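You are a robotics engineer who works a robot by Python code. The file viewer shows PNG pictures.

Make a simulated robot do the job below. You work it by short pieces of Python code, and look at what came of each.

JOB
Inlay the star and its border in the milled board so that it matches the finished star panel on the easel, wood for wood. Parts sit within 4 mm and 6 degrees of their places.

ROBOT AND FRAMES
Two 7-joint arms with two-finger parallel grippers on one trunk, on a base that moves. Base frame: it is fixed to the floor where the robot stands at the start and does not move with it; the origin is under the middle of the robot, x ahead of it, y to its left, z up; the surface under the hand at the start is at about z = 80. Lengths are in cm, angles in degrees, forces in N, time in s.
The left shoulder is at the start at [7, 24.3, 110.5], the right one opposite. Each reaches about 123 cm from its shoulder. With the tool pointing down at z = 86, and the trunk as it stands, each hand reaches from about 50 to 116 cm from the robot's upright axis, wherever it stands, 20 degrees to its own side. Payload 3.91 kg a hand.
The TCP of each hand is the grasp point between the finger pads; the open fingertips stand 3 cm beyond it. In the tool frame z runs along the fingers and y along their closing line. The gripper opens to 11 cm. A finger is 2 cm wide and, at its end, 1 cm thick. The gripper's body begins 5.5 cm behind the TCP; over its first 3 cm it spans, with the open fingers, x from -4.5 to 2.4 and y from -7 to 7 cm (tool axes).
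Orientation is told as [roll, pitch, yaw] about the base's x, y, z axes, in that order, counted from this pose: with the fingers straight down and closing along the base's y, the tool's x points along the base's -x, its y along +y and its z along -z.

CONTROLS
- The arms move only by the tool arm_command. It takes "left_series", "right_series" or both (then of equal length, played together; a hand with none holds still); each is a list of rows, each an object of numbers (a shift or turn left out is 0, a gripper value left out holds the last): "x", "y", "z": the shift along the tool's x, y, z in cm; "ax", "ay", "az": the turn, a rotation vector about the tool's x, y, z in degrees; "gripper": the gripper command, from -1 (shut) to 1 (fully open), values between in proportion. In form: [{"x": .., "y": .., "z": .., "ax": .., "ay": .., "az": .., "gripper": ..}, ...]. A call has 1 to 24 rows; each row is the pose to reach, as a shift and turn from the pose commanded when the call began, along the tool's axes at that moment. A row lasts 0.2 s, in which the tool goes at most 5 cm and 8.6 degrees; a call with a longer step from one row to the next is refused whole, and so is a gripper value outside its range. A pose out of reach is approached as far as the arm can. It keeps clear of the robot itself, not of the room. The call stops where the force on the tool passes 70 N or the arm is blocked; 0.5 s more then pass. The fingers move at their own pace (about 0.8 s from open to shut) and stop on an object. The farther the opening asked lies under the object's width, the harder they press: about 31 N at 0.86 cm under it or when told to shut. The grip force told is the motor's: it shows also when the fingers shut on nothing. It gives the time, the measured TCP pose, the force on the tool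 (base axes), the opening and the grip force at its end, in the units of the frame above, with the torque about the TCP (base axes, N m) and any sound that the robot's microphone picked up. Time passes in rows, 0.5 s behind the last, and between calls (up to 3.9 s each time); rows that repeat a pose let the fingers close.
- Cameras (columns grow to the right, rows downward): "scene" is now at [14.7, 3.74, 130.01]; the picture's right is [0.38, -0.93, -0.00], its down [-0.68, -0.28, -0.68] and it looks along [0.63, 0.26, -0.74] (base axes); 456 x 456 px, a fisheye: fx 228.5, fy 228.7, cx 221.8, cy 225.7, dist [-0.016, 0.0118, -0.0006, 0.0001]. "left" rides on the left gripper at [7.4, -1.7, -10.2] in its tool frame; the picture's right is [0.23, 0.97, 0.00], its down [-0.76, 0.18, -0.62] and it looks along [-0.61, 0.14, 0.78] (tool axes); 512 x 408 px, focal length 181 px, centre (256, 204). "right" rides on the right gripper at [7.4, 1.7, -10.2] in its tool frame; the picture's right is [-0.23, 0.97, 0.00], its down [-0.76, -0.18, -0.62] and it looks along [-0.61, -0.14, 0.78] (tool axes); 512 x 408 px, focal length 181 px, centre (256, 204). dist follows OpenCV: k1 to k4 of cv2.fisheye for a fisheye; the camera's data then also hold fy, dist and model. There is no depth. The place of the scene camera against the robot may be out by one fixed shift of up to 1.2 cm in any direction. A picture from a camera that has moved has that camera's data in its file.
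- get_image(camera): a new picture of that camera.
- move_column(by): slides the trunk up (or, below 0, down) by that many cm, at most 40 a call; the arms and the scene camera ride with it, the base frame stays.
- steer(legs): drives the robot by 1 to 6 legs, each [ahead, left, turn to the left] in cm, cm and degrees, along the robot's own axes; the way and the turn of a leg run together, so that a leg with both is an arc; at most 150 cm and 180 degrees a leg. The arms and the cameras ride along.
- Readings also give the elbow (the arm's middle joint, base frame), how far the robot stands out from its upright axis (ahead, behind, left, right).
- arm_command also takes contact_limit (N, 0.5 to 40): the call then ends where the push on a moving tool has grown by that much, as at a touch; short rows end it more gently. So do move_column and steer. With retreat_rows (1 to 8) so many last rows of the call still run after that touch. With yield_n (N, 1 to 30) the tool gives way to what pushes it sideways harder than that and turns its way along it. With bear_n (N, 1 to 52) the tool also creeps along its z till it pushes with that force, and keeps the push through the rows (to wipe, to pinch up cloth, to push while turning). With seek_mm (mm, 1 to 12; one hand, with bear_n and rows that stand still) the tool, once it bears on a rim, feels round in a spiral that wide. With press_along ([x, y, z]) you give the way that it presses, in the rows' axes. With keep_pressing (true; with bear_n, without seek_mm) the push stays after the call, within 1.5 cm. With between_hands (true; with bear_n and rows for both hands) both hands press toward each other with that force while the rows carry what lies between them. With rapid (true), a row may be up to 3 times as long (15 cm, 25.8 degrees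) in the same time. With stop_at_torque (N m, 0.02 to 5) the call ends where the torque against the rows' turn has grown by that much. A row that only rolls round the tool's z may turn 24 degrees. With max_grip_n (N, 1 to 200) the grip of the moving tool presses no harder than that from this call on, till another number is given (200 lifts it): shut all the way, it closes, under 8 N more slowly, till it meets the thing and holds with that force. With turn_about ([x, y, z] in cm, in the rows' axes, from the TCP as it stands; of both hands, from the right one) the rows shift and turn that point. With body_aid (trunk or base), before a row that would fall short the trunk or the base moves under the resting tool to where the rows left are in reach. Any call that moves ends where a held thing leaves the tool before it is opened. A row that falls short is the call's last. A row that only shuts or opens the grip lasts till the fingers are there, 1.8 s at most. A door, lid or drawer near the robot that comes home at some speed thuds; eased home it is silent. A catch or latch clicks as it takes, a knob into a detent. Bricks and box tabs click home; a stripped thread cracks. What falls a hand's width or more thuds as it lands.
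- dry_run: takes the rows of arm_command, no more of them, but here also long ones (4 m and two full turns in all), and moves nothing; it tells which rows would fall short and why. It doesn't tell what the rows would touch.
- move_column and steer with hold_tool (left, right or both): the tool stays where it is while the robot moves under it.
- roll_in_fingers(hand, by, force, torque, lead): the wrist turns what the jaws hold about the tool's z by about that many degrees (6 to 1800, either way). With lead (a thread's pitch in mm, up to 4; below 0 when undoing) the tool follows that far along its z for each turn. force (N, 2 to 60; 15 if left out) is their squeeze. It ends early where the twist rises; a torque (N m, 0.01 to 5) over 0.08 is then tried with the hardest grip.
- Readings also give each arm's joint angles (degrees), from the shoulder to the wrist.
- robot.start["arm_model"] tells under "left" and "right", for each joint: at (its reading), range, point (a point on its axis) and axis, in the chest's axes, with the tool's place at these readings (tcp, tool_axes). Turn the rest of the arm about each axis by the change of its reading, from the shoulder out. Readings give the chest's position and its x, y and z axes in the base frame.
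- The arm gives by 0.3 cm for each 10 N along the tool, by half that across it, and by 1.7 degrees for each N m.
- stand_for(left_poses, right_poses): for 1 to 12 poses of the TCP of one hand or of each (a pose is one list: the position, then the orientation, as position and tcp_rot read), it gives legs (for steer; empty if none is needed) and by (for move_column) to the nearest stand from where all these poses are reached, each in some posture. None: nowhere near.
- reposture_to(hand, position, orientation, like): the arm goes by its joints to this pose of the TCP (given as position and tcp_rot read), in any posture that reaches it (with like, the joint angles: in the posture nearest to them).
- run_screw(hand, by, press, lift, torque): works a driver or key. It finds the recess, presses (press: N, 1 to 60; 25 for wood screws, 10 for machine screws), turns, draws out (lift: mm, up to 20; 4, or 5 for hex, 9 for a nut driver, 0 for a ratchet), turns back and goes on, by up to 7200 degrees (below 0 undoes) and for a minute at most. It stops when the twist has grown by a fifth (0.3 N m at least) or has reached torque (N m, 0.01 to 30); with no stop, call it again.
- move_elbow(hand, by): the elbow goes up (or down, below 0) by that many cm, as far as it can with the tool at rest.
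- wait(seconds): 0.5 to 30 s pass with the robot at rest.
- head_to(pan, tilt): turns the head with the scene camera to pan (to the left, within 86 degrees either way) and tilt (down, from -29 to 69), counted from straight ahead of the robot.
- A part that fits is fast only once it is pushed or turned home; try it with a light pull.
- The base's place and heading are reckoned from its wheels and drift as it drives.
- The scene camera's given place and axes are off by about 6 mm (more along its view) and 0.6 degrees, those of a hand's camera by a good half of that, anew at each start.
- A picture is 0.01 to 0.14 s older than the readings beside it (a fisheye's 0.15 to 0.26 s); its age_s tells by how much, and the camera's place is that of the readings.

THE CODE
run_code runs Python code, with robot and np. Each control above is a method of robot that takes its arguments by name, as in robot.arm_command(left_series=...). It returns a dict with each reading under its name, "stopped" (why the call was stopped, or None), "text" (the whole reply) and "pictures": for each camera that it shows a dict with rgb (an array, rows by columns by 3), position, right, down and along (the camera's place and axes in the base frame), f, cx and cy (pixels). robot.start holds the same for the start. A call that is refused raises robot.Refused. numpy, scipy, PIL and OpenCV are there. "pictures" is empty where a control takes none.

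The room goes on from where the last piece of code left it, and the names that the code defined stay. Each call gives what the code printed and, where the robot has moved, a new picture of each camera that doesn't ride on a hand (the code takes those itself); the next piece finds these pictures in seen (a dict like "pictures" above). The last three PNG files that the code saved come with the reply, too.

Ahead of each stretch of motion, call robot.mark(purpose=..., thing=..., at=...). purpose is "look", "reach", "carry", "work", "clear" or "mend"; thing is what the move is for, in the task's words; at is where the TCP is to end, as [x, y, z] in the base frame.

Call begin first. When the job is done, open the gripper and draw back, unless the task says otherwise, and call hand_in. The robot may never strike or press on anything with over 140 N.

Request:
begin()

```text
The code runs in /workdir/runs/start0.
clock: 0.0
left_position: [60.71, 37.66, 106.47]
left_tcp_rot: [0.0, 0.1, -0.1]
left_contact_force: [-0.5, -0.6, 0.3]
left_torque: [0.01, 0.02, -0.01]
left_gripper_width: 11.01
left_gripper_force: 0.0
left_joint angles: [70.1, 65.5, -46.7, 122.7, 96.3, -115.2, 55.3]
left_elbow: [31.02, 72.42, 104.55]
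right_position: [73.63, -7.0, 105.74]
right_tcp_rot: [-0.1, 0.0, 0.0]
right_contact_force: [-0.8, 0.8, -0.2]
right_torque: [0.03, 0.02, 0.02]
right_gripper_width: 10.99
right_gripper_force: 0.0
right_joint angles: [93.4, 34.7, -77.9, 104.9, -84.0, 102.6, -108.8]
right_elbow: [53.47, -51.79, 114.08]
trunk travel left (down, up): [-55.0, 39.0]
robot x, y, heading: [-0.24, 0.15, -0.0]
stands out: [79.3, 27.0, 82.2, 60.3]
chest position: [1.0, 0.25, 110.53]
chest axes: [[1.0, 0.0, -0.0091], [0.0, 1.0, -0.0021], [0.0091, 0.0021, 1.0]]
head pan, tilt: [22.2, 46.9]
at 0 s; pictures: scene
```

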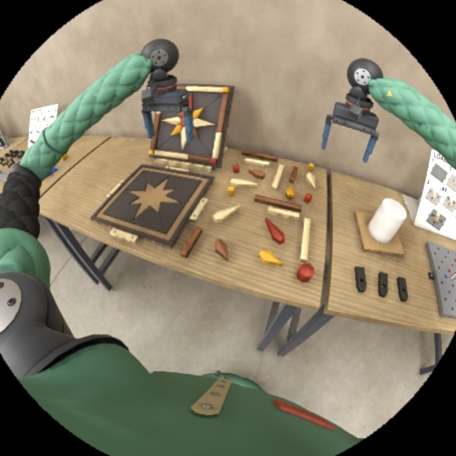

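```python
import numpy as np, cv2
from PIL import Image
print(robot.start.keys())
for k,v in robot.start.items():
    if k not in('pictures',): print(k, v if k!='text' else '')
P={}
for c in ['scene','left','right']:
    r=robot.get_image(camera=c)
    print(r.keys())
    p=r['pictures'][c]
    P[c]=p
    print({k:v for k,v in p.items() if k!='rgb'})
    Image.fromarray(p['rgb']).resize((p['rgb'].shape[1]*3,p['rgb'].shape[0]*3),Image.LANCZOS).save(f'{c}0.png')
```

```text
dict_keys(['stopped', 'text', 'clock', 'left_position', 'left_tcp_rot', 'left_contact_force', 'left_torque', 'left_gripper_width', 'left_gripper_force', 'left_joint angles', 'left_elbow', 'right_position', 'right_tcp_rot', 'right_contact_force', 'right_torque', 'right_gripper_width', 'right_gripper_force', 'right_joint angles', 'right_elbow', 'trunk travel left (down, up)', 'robot x, y, heading', 'stands out', 'chest position', 'chest axes', 'head pan, tilt', 'pictures', 'arm_model'])
stopped None
text 
clock 0.0
left_position [60.71, 37.66, 106.47]
left_tcp_rot [0.0, 0.1, -0.1]
left_contact_force [-0.5, -0.6, 0.3]
left_torque [0.01, 0.02, -0.01]
left_gripper_width 11.01
left_gripper_force 0.0
left_joint angles [70.1, 65.5, -46.7, 122.7, 96.3, -115.2, 55.3]
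left_elbow [31.02, 72.42, 104.55]
right_position [73.63, -7.0, 105.74]
right_tcp_rot [-0.1, 0.0, 0.0]
right_contact_force [-0.8, 0.8, -0.2]
right_torque [0.03, 0.02, 0.02]
right_gripper_width 10.99
right_gripper_force 0.0
right_joint angles [93.4, 34.7, -77.9, 104.9, -84.0, 102.6, -108.8]
right_elbow [53.47, -51.79, 114.08]
trunk travel left (down, up) [-55.0, 39.0]
robot x, y, heading [-0.24, 0.15, -0.0]
stands out [79.3, 27.0, 82.2, 60.3]
chest position [1.0, 0.25, 110.53]
chest axes [[1.0, 0.0, -0.0091], [0.0, 1.0, -0.0021], [0.0091, 0.0021, 1.0]]
head pan, tilt [22.2, 46.9]
arm_model {'left': {'at': [70.06, 65.55, -46.71, 122.65, 96.33, -115.19, 55.33], 'range': [[-66.0, 170.0], [-23.0, 147.0], [-147.0, 147.0], [2.0, 144.0], [-164.0, 164.0], [-115.0, 115.0], [-172.0, 172.0]], 'point': [[5.99, 15.36, 0.16], [5.99, 24.02, 0.18], [12.32, 38.8, -2.02], [30.27, 72.15, -5.58], [41.3, 62.47, 1.75], [58.53, 37.16, 16.4], [58.62, 37.18, 10.9]], 'axis': [[0.0, -1.0, -0.0021], [0.3324, -0.0019, 0.9431], [-0.3904, -0.9106, 0.1357], [0.3468, -0.282, -0.8946], [-0.5074, 0.7457, -0.4318], [-0.8223, -0.5688, -0.0161], [-0.0171, -0.0036, 0.9998]], 'slides': [False, False, False, False, False, False, False], 'tcp': [58.85, 37.23, -2.59], 'tool_axes': [[-0.9999, 0.0, -0.0171], [0.0, 1.0, 0.0036], [0.0171, 0.0036, -0.9998]]}, 'right': {'at': [93.36, 34.69, -77.9, 104.93, -84.03, 102.58, -108.84], 'range': [[-66.0, 170.0], [-23.0, 147.0], [-147.0, 147.0], [2.0, 144.0], [-164.0, 164.0], [-115.0, 115.0], [-172.0, 172.0]], 'point': [[5.99, -15.81, 0.1], [5.99, -24.48, 0.08], [19.3, -33.71, 0.97], [52.37, -52.28, 3.95], [60.8, -38.8, 8.0], [71.36, -7.47, 15.67], [71.46, -7.45, 10.17]], 'axis': [[0.0, -1.0, -0.0021], [0.0678, 0.002, -0.9977], [0.8204, -0.5692, 0.0546], [-0.1853, -0.1743, 0.9671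], [0.3113, 0.9231, 0.226], [-0.9463, 0.3229, -0.0155], [0.0174, 0.003, -0.9998]], 'slides': [False, False, False, False, False, False, False], 'tcp': [71.69, -7.41, -3.33], 'tool_axes': [[-0.9998, 0.0, -0.0174], [0.0, 1.0, 0.003], [0.0174, 0.003, -0.9998]]}}
dict_keys(['stopped', 'text', 'taken', 'pictures'])
{'position': array([ 14.7 ,   3.74, 130.01]), 'right': array([ 0.3779, -0.9258, -0.0016]), 'down': array([-0.6826, -0.2775, -0.6761]), 'along': array([ 0.6255,  0.2566, -0.7368]), 'f': 228.5, 'cx': 221.8, 'cy': 225.7, 'fy': 228.7, 'dist': array([-0.016 ,  0.0118, -0.0006,  0.0001]), 'model': 'fisheye', 'age_s': 0.216}
dict_keys(['stopped', 'text', 'taken', 'pictures'])
{'position': array([ 53.57,  36.15, 116.7 ]), 'right': array([-0.2271,  0.9739, -0.0013]), 'down': array([0.7621, 0.1785, 0.6223]), 'along': array([ 0.6063,  0.1404, -0.7827]), 'f': 180.8, 'cx': 256.0, 'cy': 204.0, 'age_s': 0.124}
dict_keys(['stopped', 'text', 'taken', 'pictures'])
{'position': array([ 66.32,  -5.18, 116.01]), 'right': array([ 0.2279,  0.9736, -0.0019]), 'down': array([ 0.7621, -0.1772,  0.6227]), 'along': array([ 0.606 , -0.1434, -0.7824]), 'f': 180.8, 'cx': 256.0, 'cy': 204.0, 'age_s': 0.105}
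at 0 s; pictures: scene0.png, left0.png, right0.png
```

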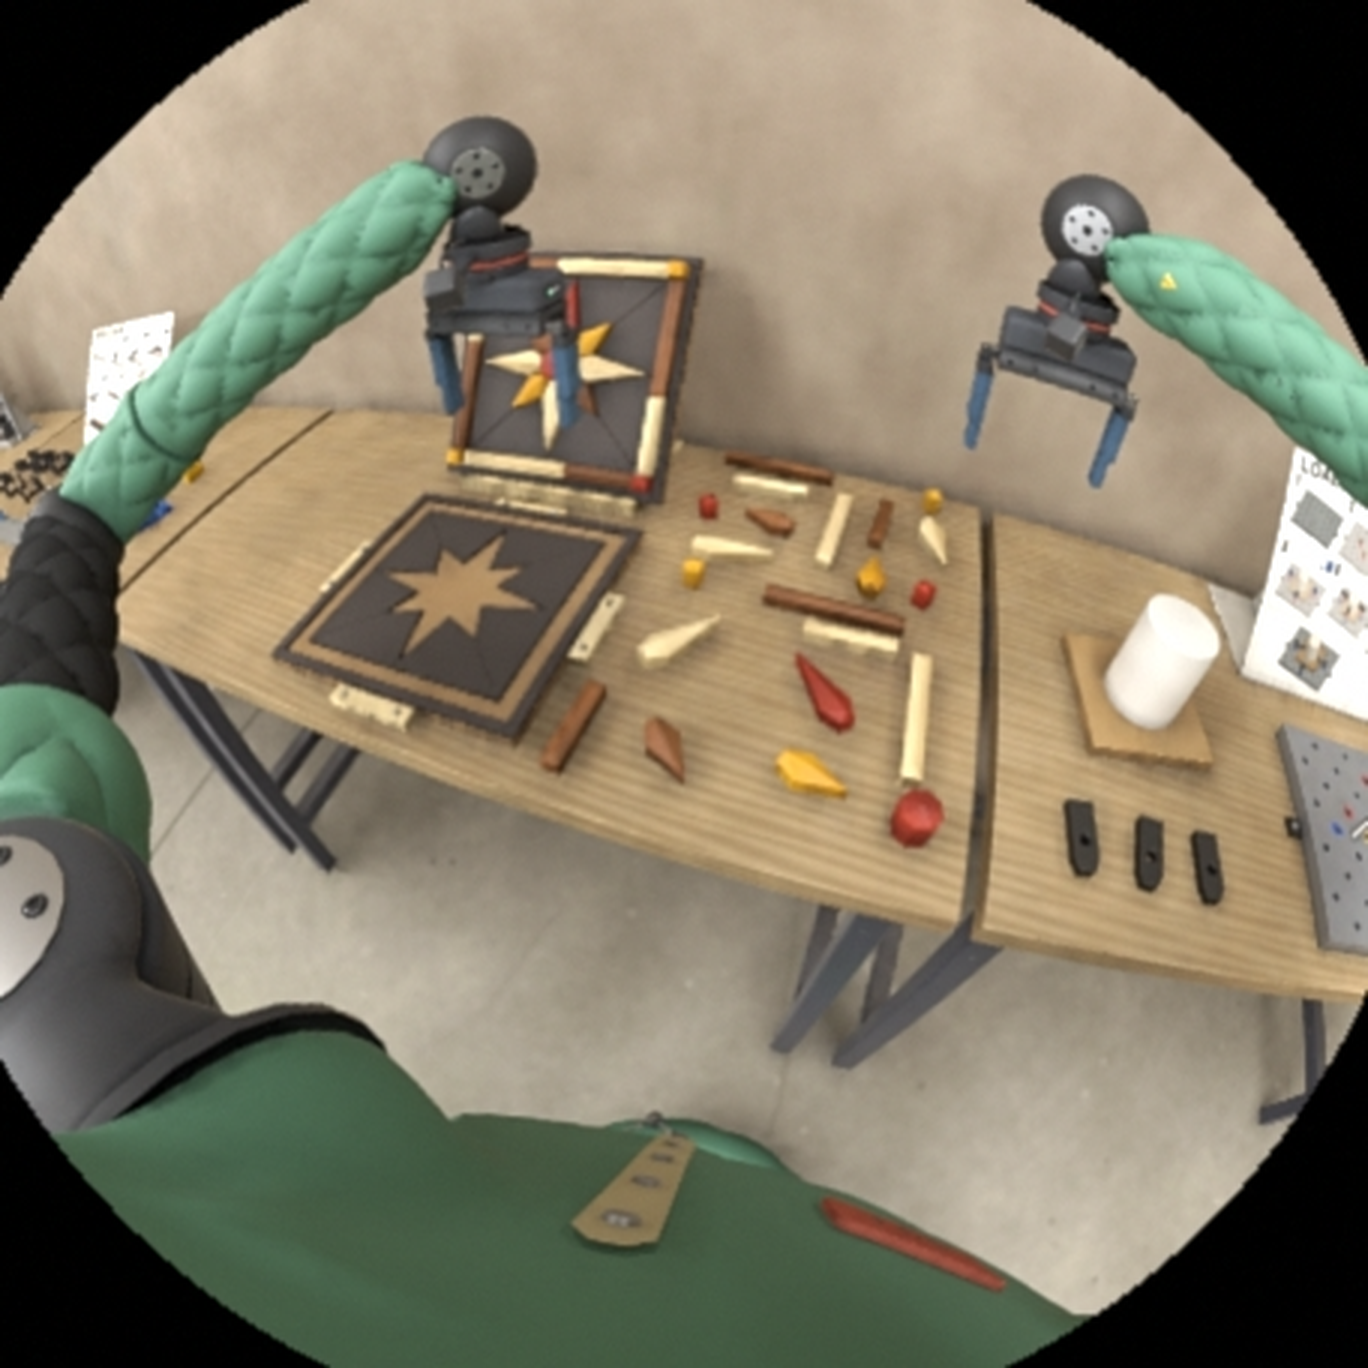

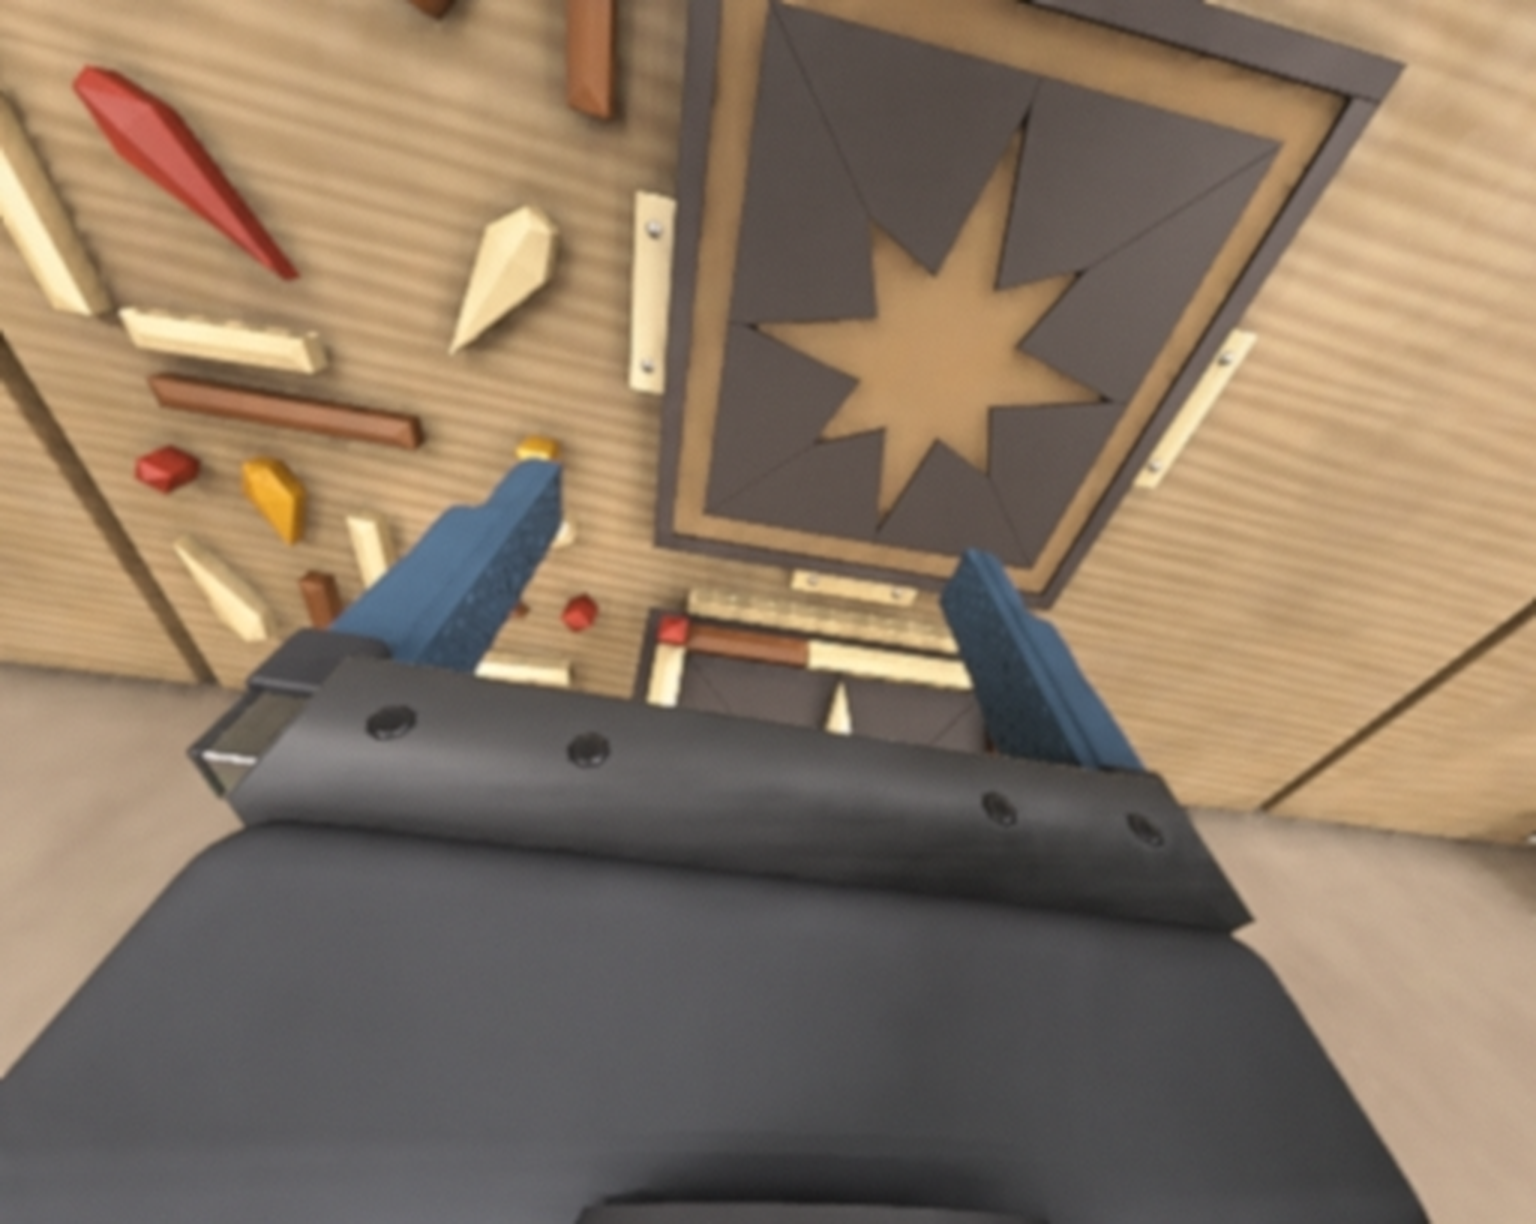

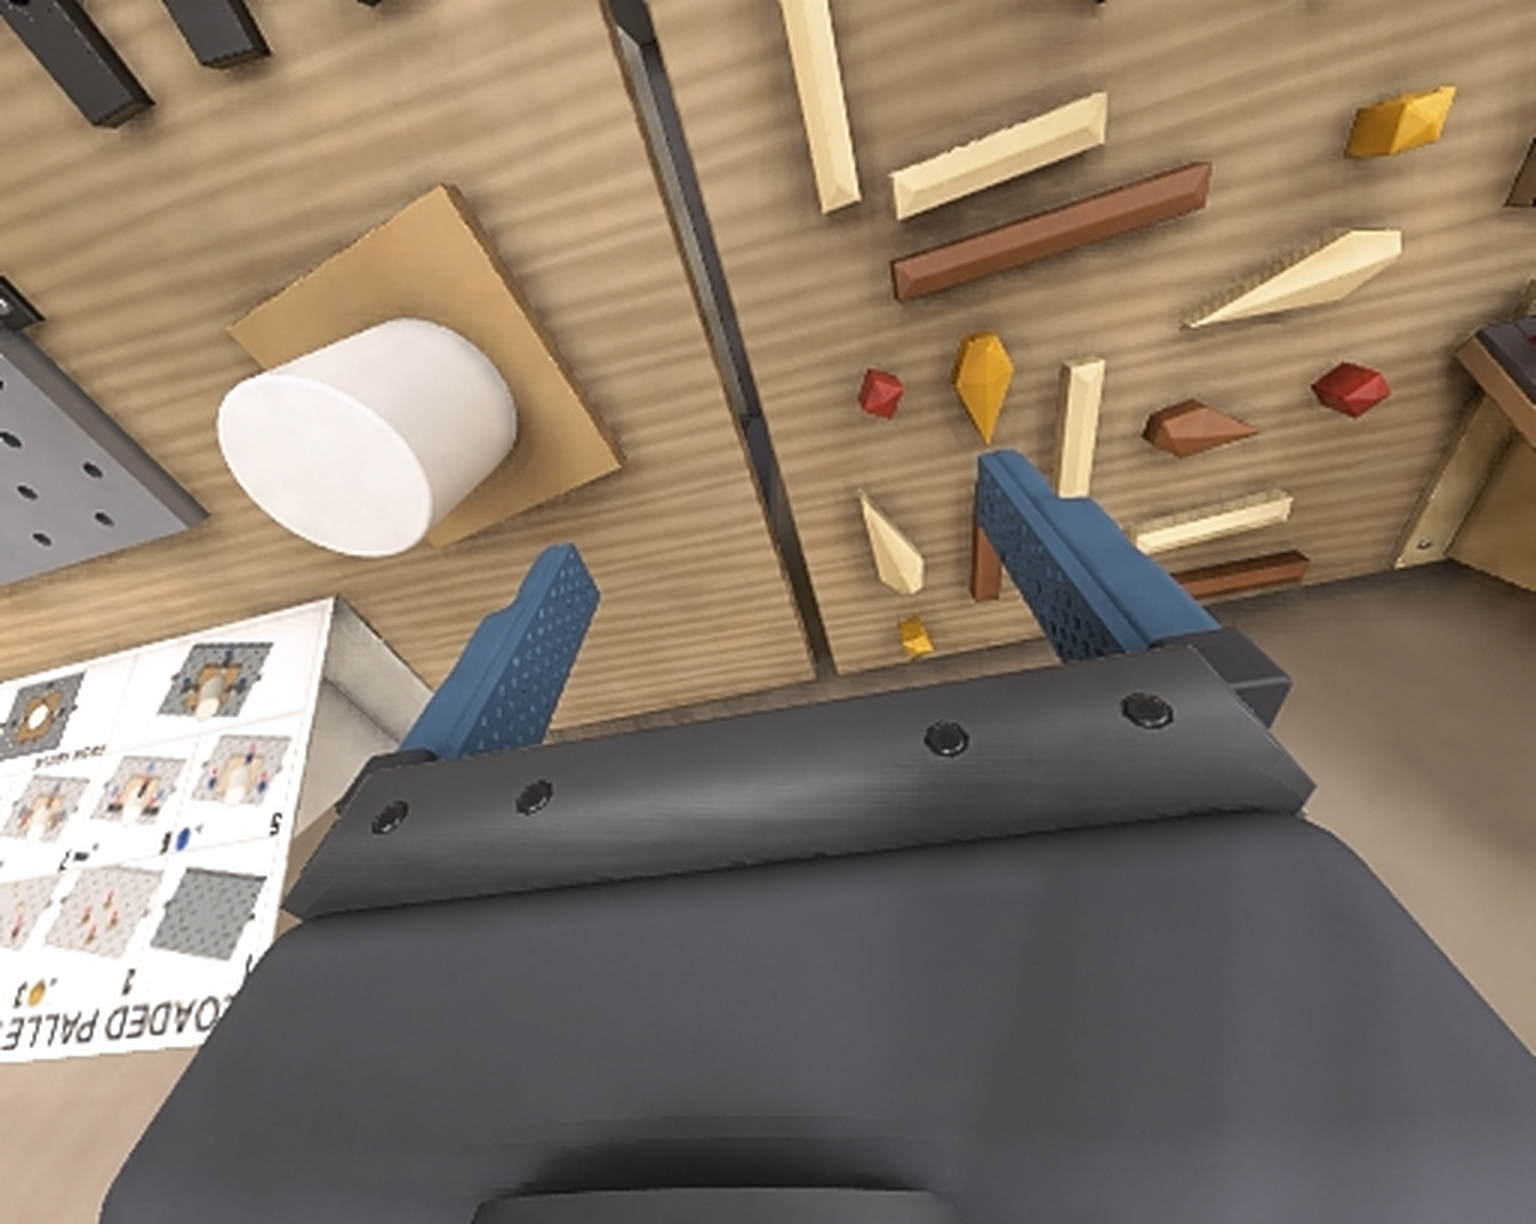

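```python
from scipy.spatial.transform import Rotation as Rot
from PIL import ImageDraw
def proj(p,X):
    X=np.asarray(X,float); d=X-p['position']
    x=d@p['right']; y=d@p['down']; z=d@p['along']
    if p.get('model')=='fisheye':
        r=np.hypot(x,y); th=np.arctan2(r,z); k=p['dist']
        td=th*(1+k[0]*th**2+k[1]*th**4+k[2]*th**6+k[3]*th**8)
        s=td/np.maximum(r,1e-9)
        return np.stack([p['cx']+p['f']*x*s,p['cy']+p['fy']*y*s],-1)
    z=np.where(z<0.1,np.nan,z)
    return np.stack([p['cx']+p['f']*x/z,p['cy']+p['f']*y/z],-1)
def ray(p,uv):
    uv=np.asarray(uv,float)
    x=(uv[...,0]-p['cx'])/p['f']; y=(uv[...,1]-p['cy'])/p.get('fy',p['f'])
    if p.get('model')=='fisheye':
        td=np.hypot(x,y); th=td.copy(); k=p['dist']
        for i in range(20): th=td/(1+k[0]*th**2+k[1]*th**4+k[2]*th**6+k[3]*th**8)
        s=np.sin(th)/np.maximum(td,1e-9); x=x*s;y=y*s;z=np.cos(th)
    else: z=np.ones_like(x)
    d=x[...,None]*p['right']+y[...,None]*p['down']+z[...,None]*p['along']
    return d/np.linalg.norm(d,axis=-1,keepdims=True)
def onz(p,uv,z):
    d=ray(p,uv); t=(z-p['position'][2])/d[...,2]
    return p['position']+d*t[...,None]
def ortho(p,x0,x1,y0,y1,z,s=20,grid=5,name=None):
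    # up = +x, left = +y
    xs=x1-(np.arange(int((x1-x0)*s))+.5)/s; ys=y1-(np.arange(int((y1-y0)*s))+.5)/s
    X,Y=np.meshgrid(xs,ys,indexing='ij')
    uv=np.nan_to_num(proj(p,np.stack([X,Y,np.full_like(X,z)],-1)),nan=-99).astype(np.float32)
    im=cv2.remap(p['rgb'],uv[...,0],uv[...,1],cv2.INTER_CUBIC)
    I=Image.fromarray(im)
    if grid:
        D=ImageDraw.Draw(I,'RGBA')
        for x in np.arange(np.ceil(x0/grid)*grid,x1,grid):
            r=(x1-x)*s; D.line([0,r,I.width,r],fill=(0,255,255,70)); D.text((2,r),f'{x:g}',fill=(0,0,255))
        for y in np.arange(np.ceil(y0/grid)*grid,y1,grid):
            c=(y1-y)*s; D.line([c,0,c,I.height],fill=(0,255,255,70)); D.text((c+2,2),f'{y:g}',fill=(0,0,255))
    if name: I.save(name)
    return I
ortho(P['scene'],42,105,-15,70,80.5,s=16,name='o_s.png')
ortho(P['left'],42,105,-15,70,80.5,s=16,name='o_l.png')
ortho(P['right'],42,105,-15,70,80.5,s=16,name='o_r.png')
```

```text
at 0 s; pictures: o_s.png, o_l.png, o_r.png
```

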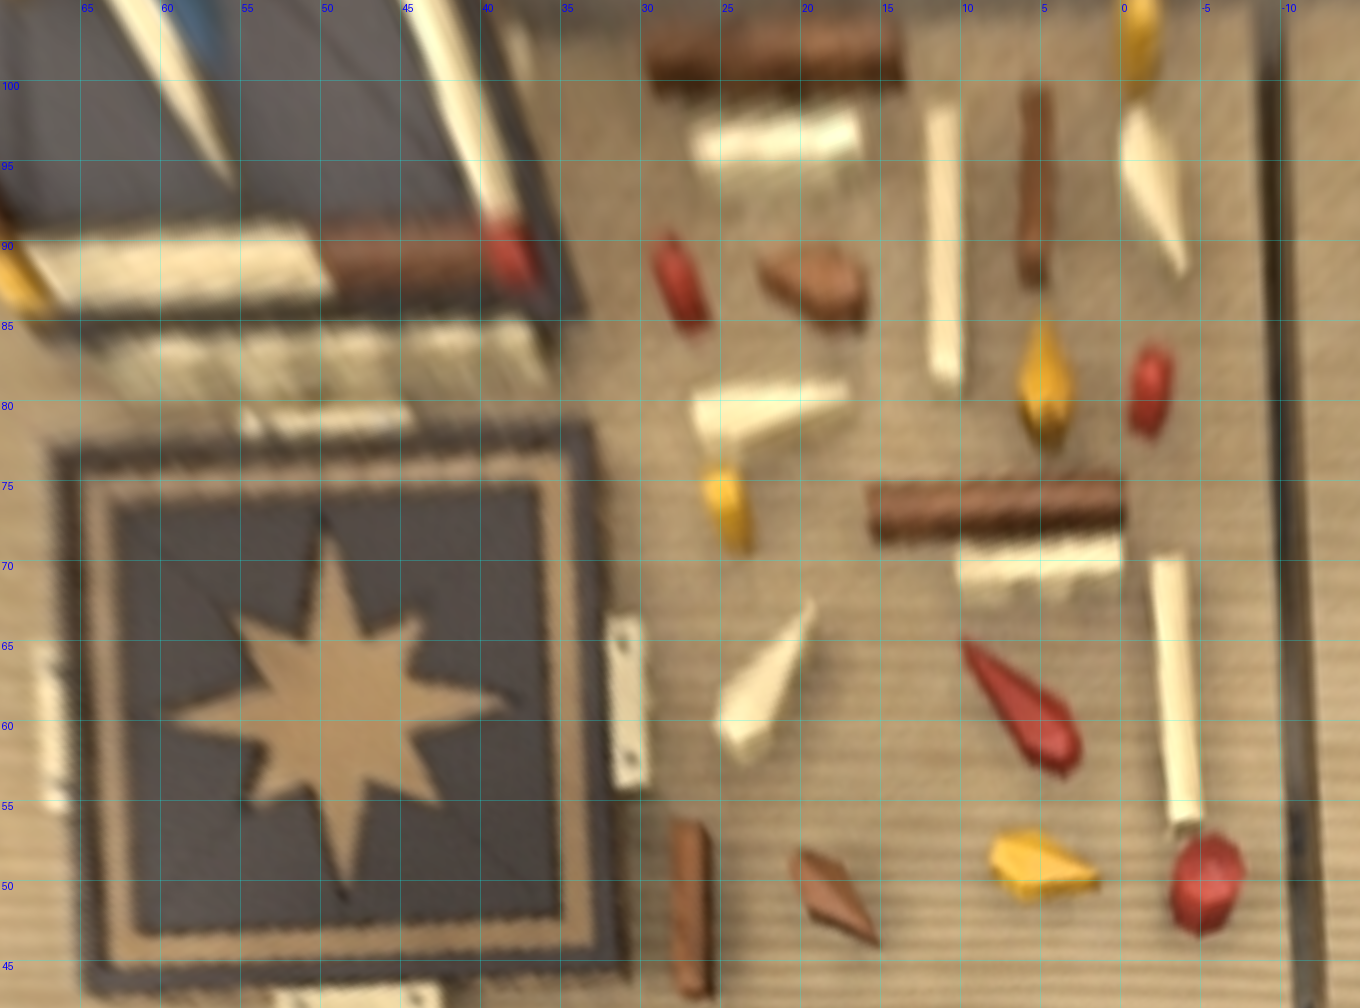

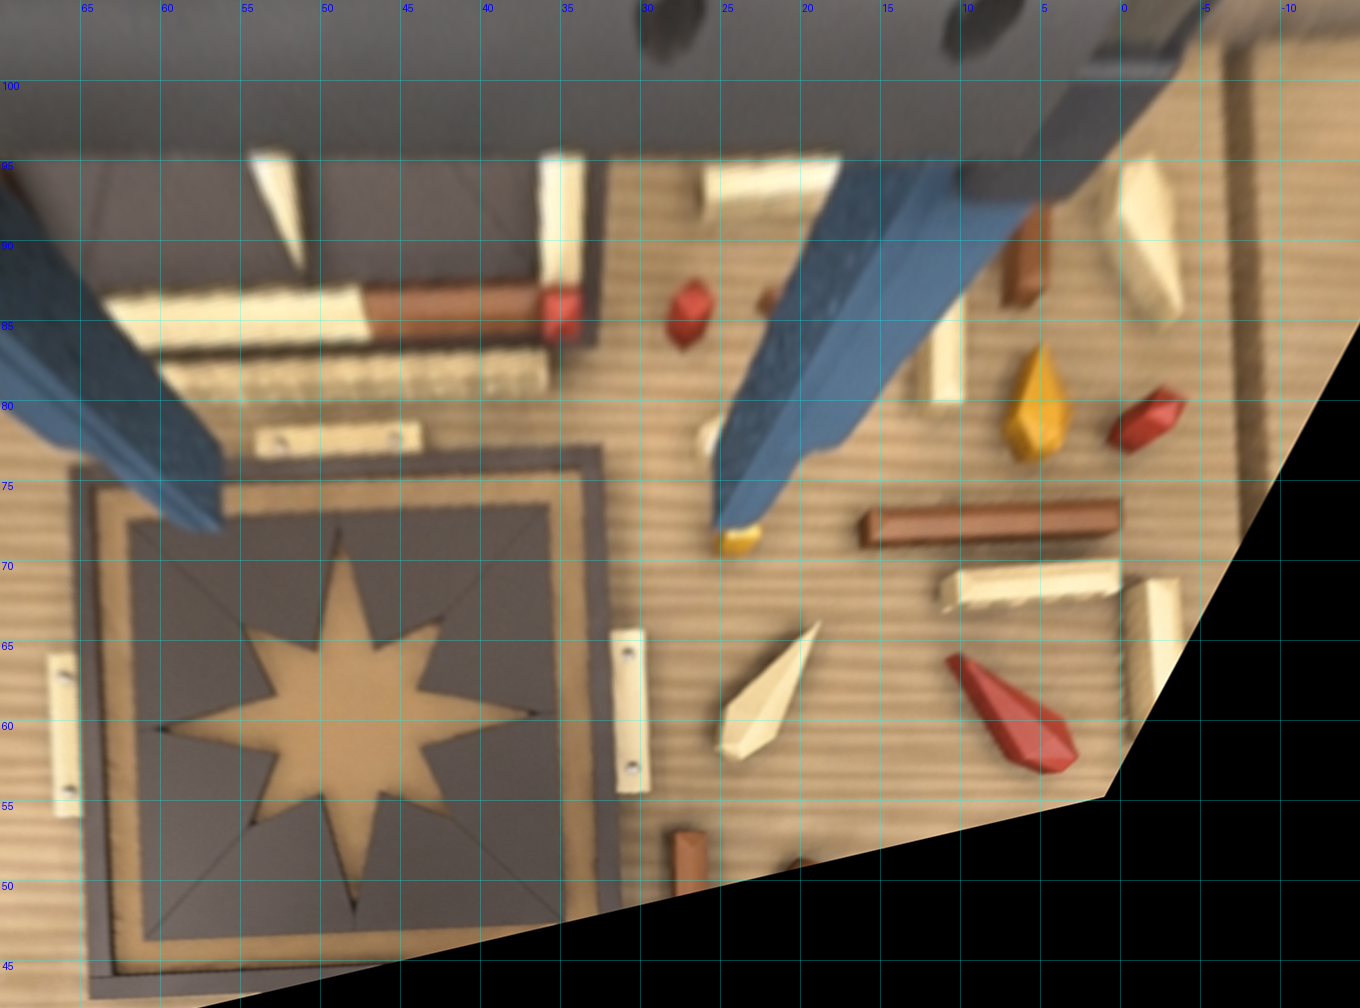

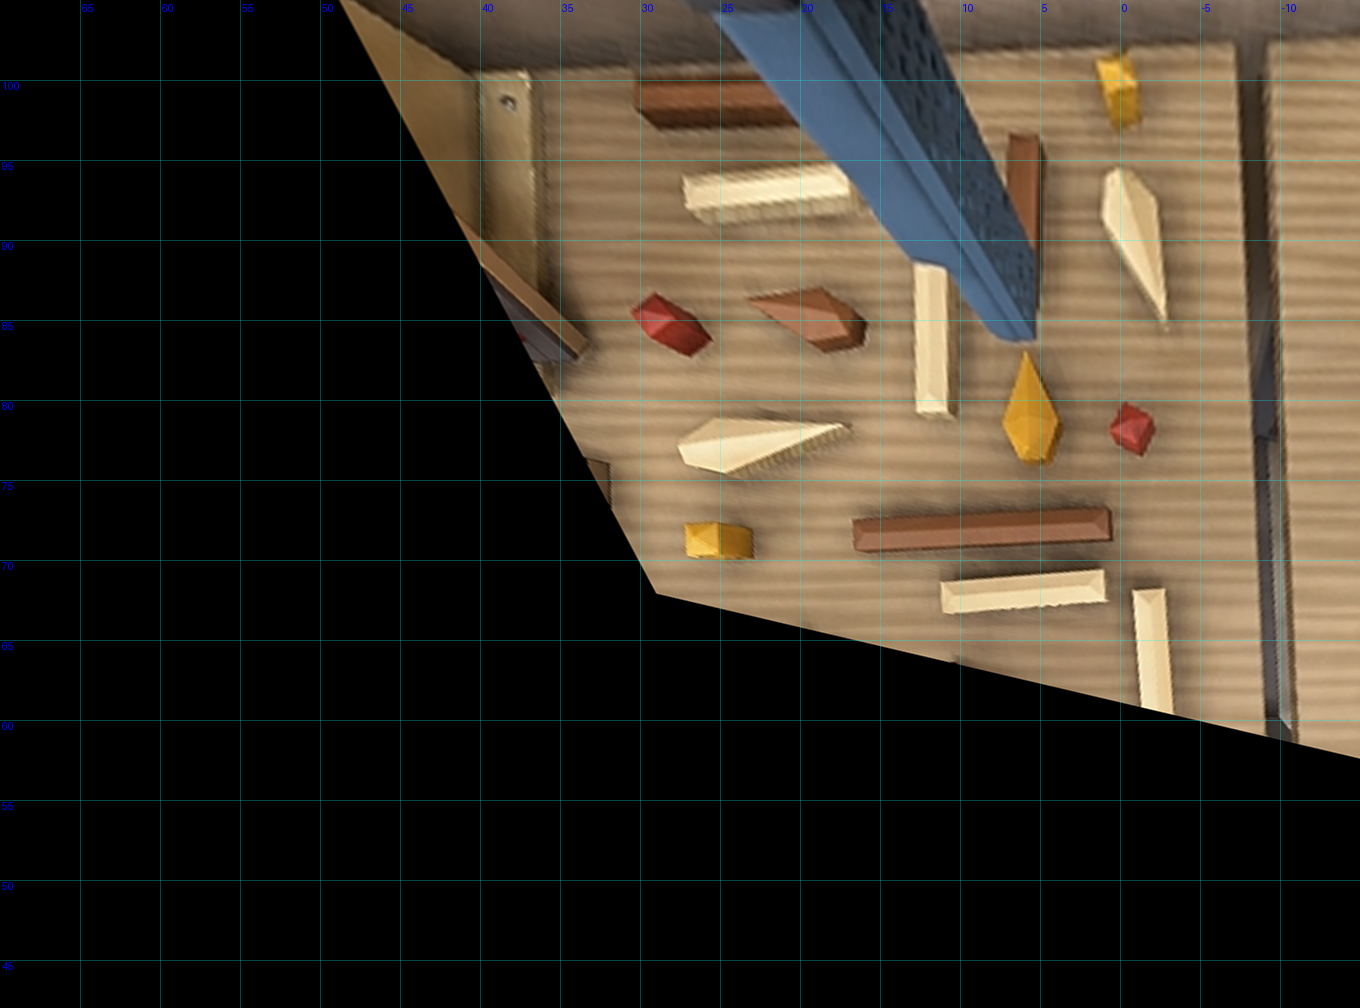

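```python
def crop(p,u0,u1,v0,v1,s=8,name=None,grid=10,polys=None,gam=1.0):
    im=p['rgb']
    M=np.array([[s,0,-(u0)*s+ (s-1)/2],[0,s,-(v0)*s+(s-1)/2]],float)
    o=cv2.warpAffine(im,M,(int((u1-u0)*s),int((v1-v0)*s)),flags=cv2.INTER_CUBIC)
    if gam!=1: o=(255*(o/255.)**gam).astype(np.uint8)
    I=Image.fromarray(o); D=ImageDraw.Draw(I,'RGBA')
    f=lambda u,v:((u-u0)*s+(s-1)/2,(v-v0)*s+(s-1)/2)
    if grid:
        for u in range(int(np.ceil(u0/grid)*grid),int(u1),grid):
            x,_=f(u,0); D.line([x,0,x,8],fill=(0,255,255,255)); D.text((x+2,8),str(u),fill=(0,0,255))
        for v in range(int(np.ceil(v0/grid)*grid),int(v1),grid):
            _,y=f(0,v); D.line([0,y,8,y],fill=(0,255,255,255)); D.text((10,y-4),str(v),fill=(0,0,255))
    for pl in (polys or []):
        pts,col=pl
        pts=[f(*q) for q in pts if np.all(np.isfinite(q))]
        if len(pts)>1: D.line(pts,fill=col,width=1)
        elif len(pts)==1: D.ellipse([pts[0][0]-2,pts[0][1]-2,pts[0][0]+2,pts[0][1]+2],outline=col)
    if name: I.save(name)
    return I
crop(P['scene'],135,250,75,180,s=10,name='a.png')
crop(P['scene'],175,325,145,290,s=8,name='b.png')
crop(P['right'],280,500,15,230,s=6,name='c.png')
```

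```text
at 0 s; pictures: a.png, b.png, c.png
```

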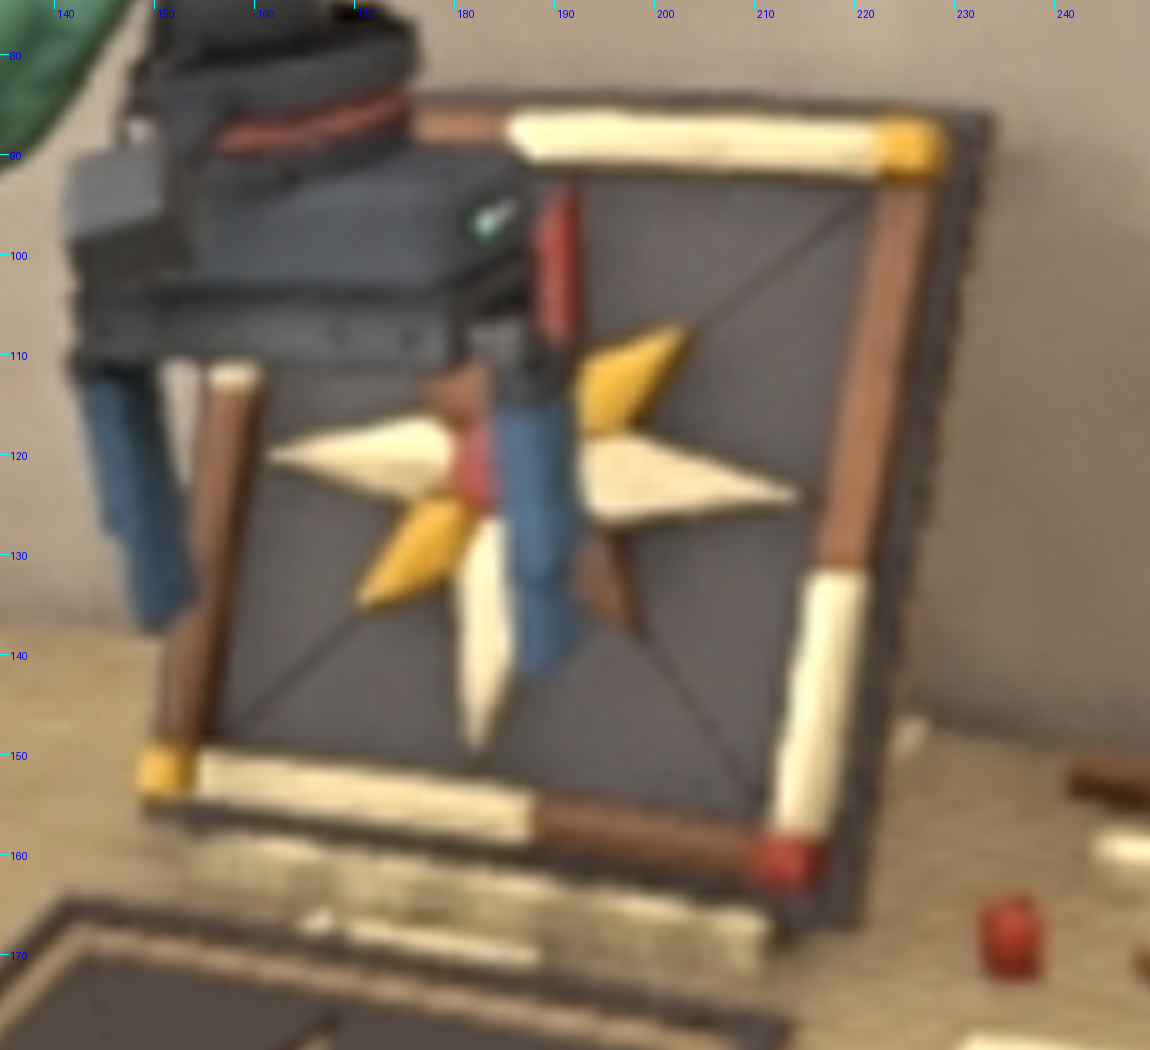

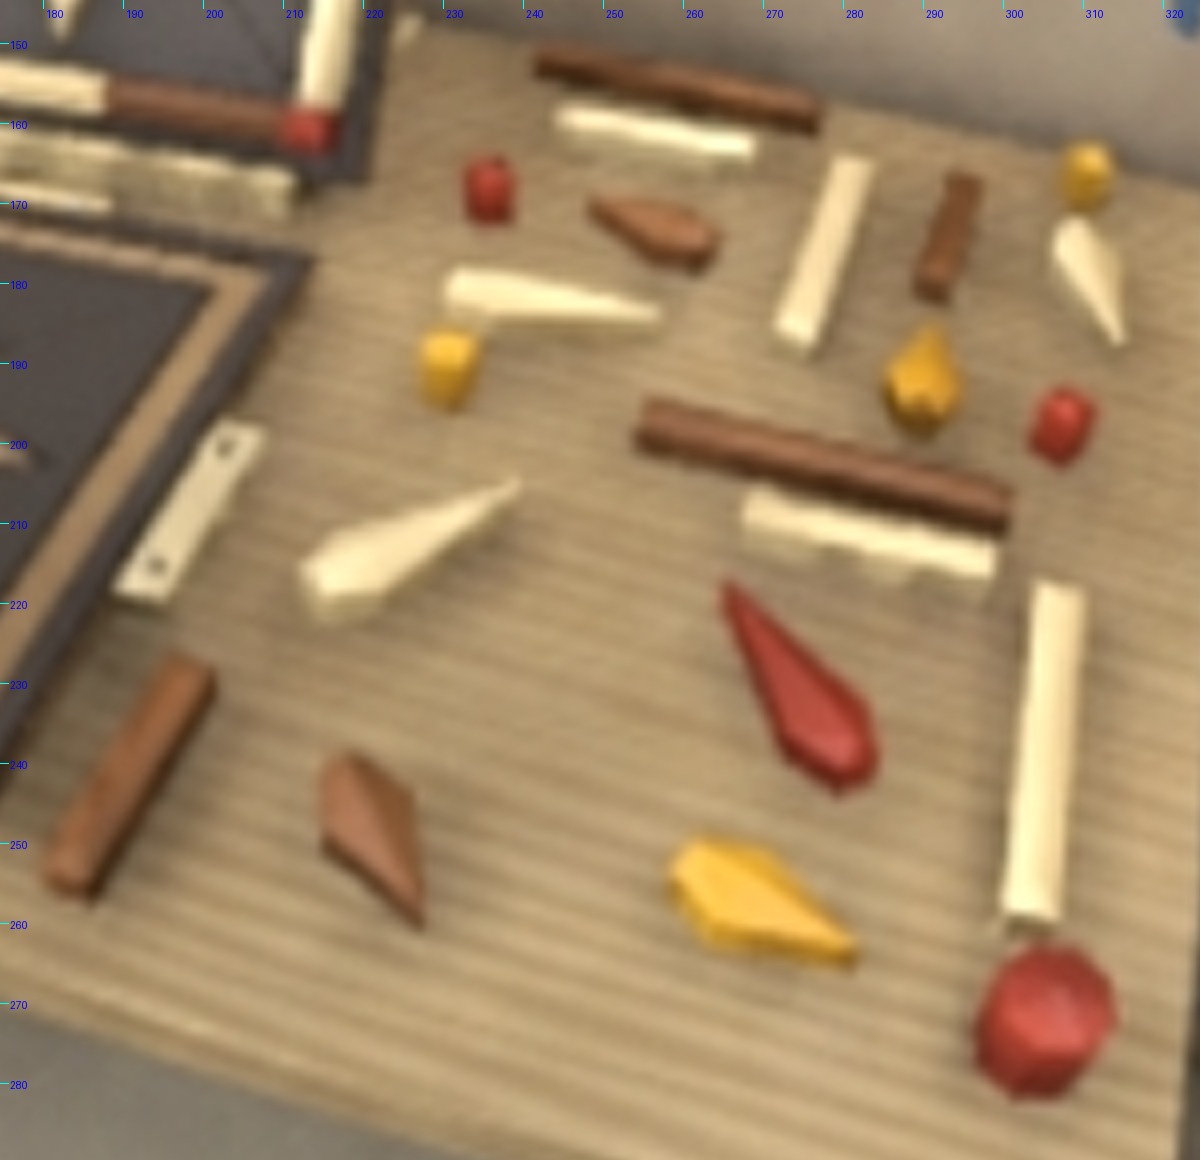

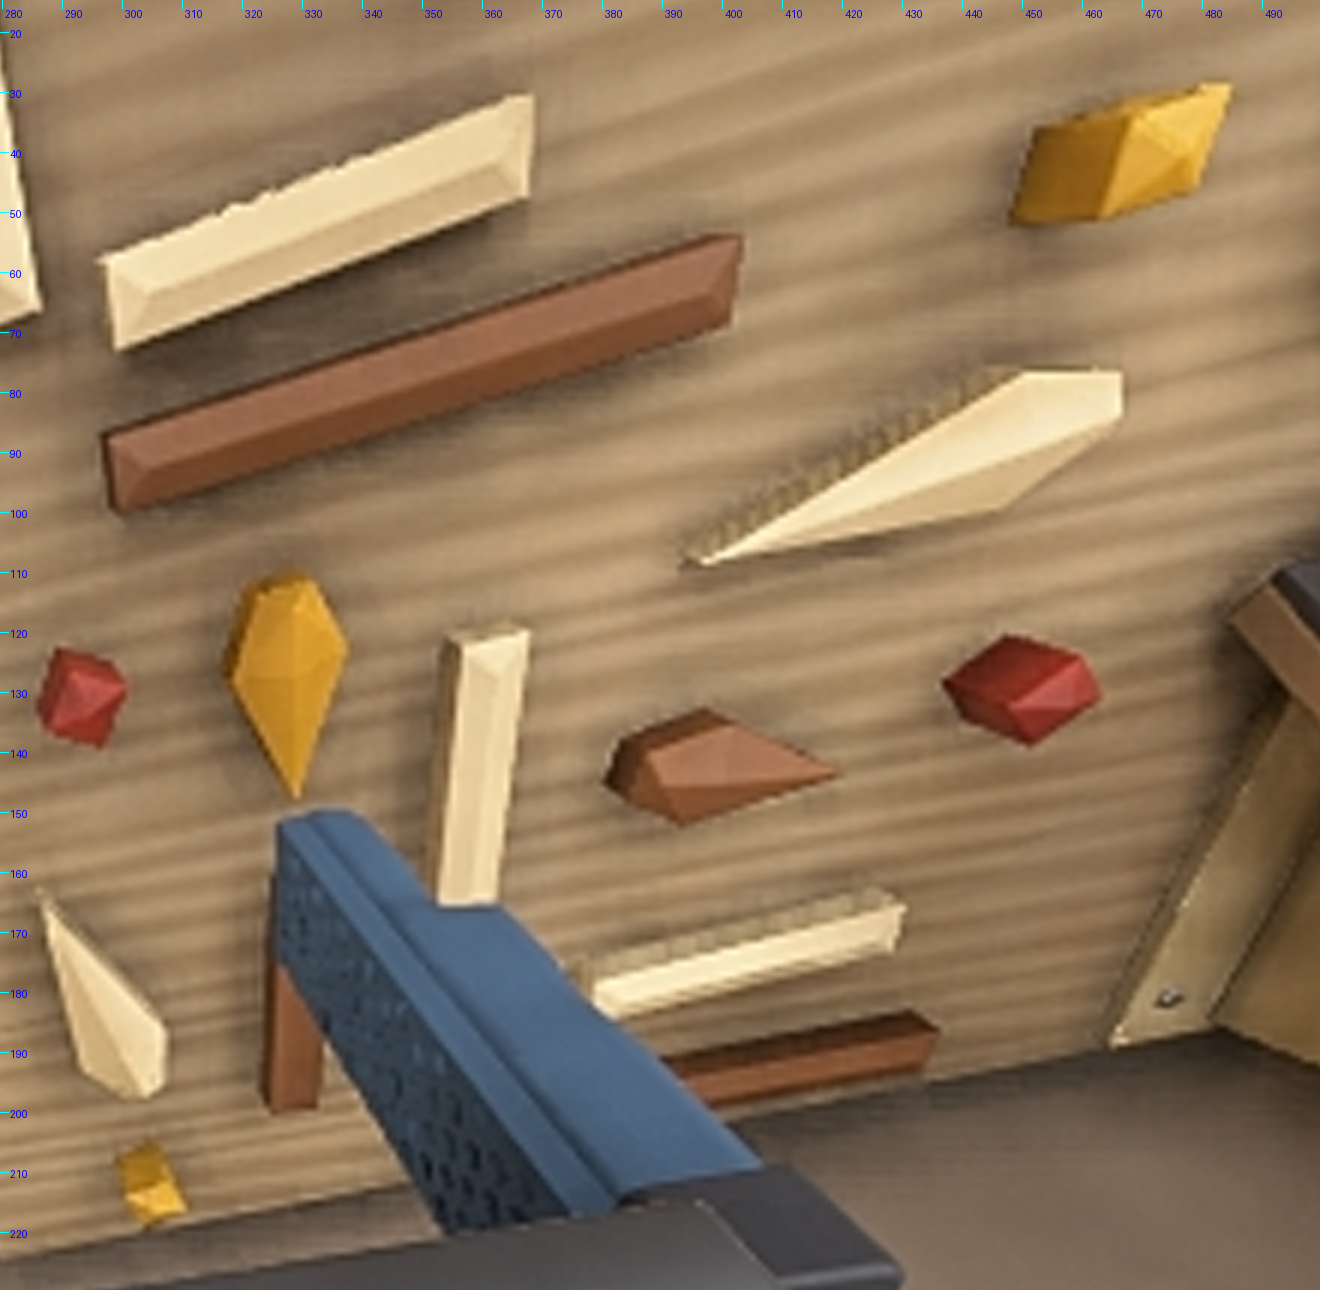

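```python
crop(P['left'],10,210,10,225,s=6,name='a.png')
crop(P['left'],200,345,0,210,s=6,name='b.png')
crop(P['left'],300,480,0,210,s=6,name='c.png')
```

```text
at 0 s; pictures: a.png, b.png, c.png
```

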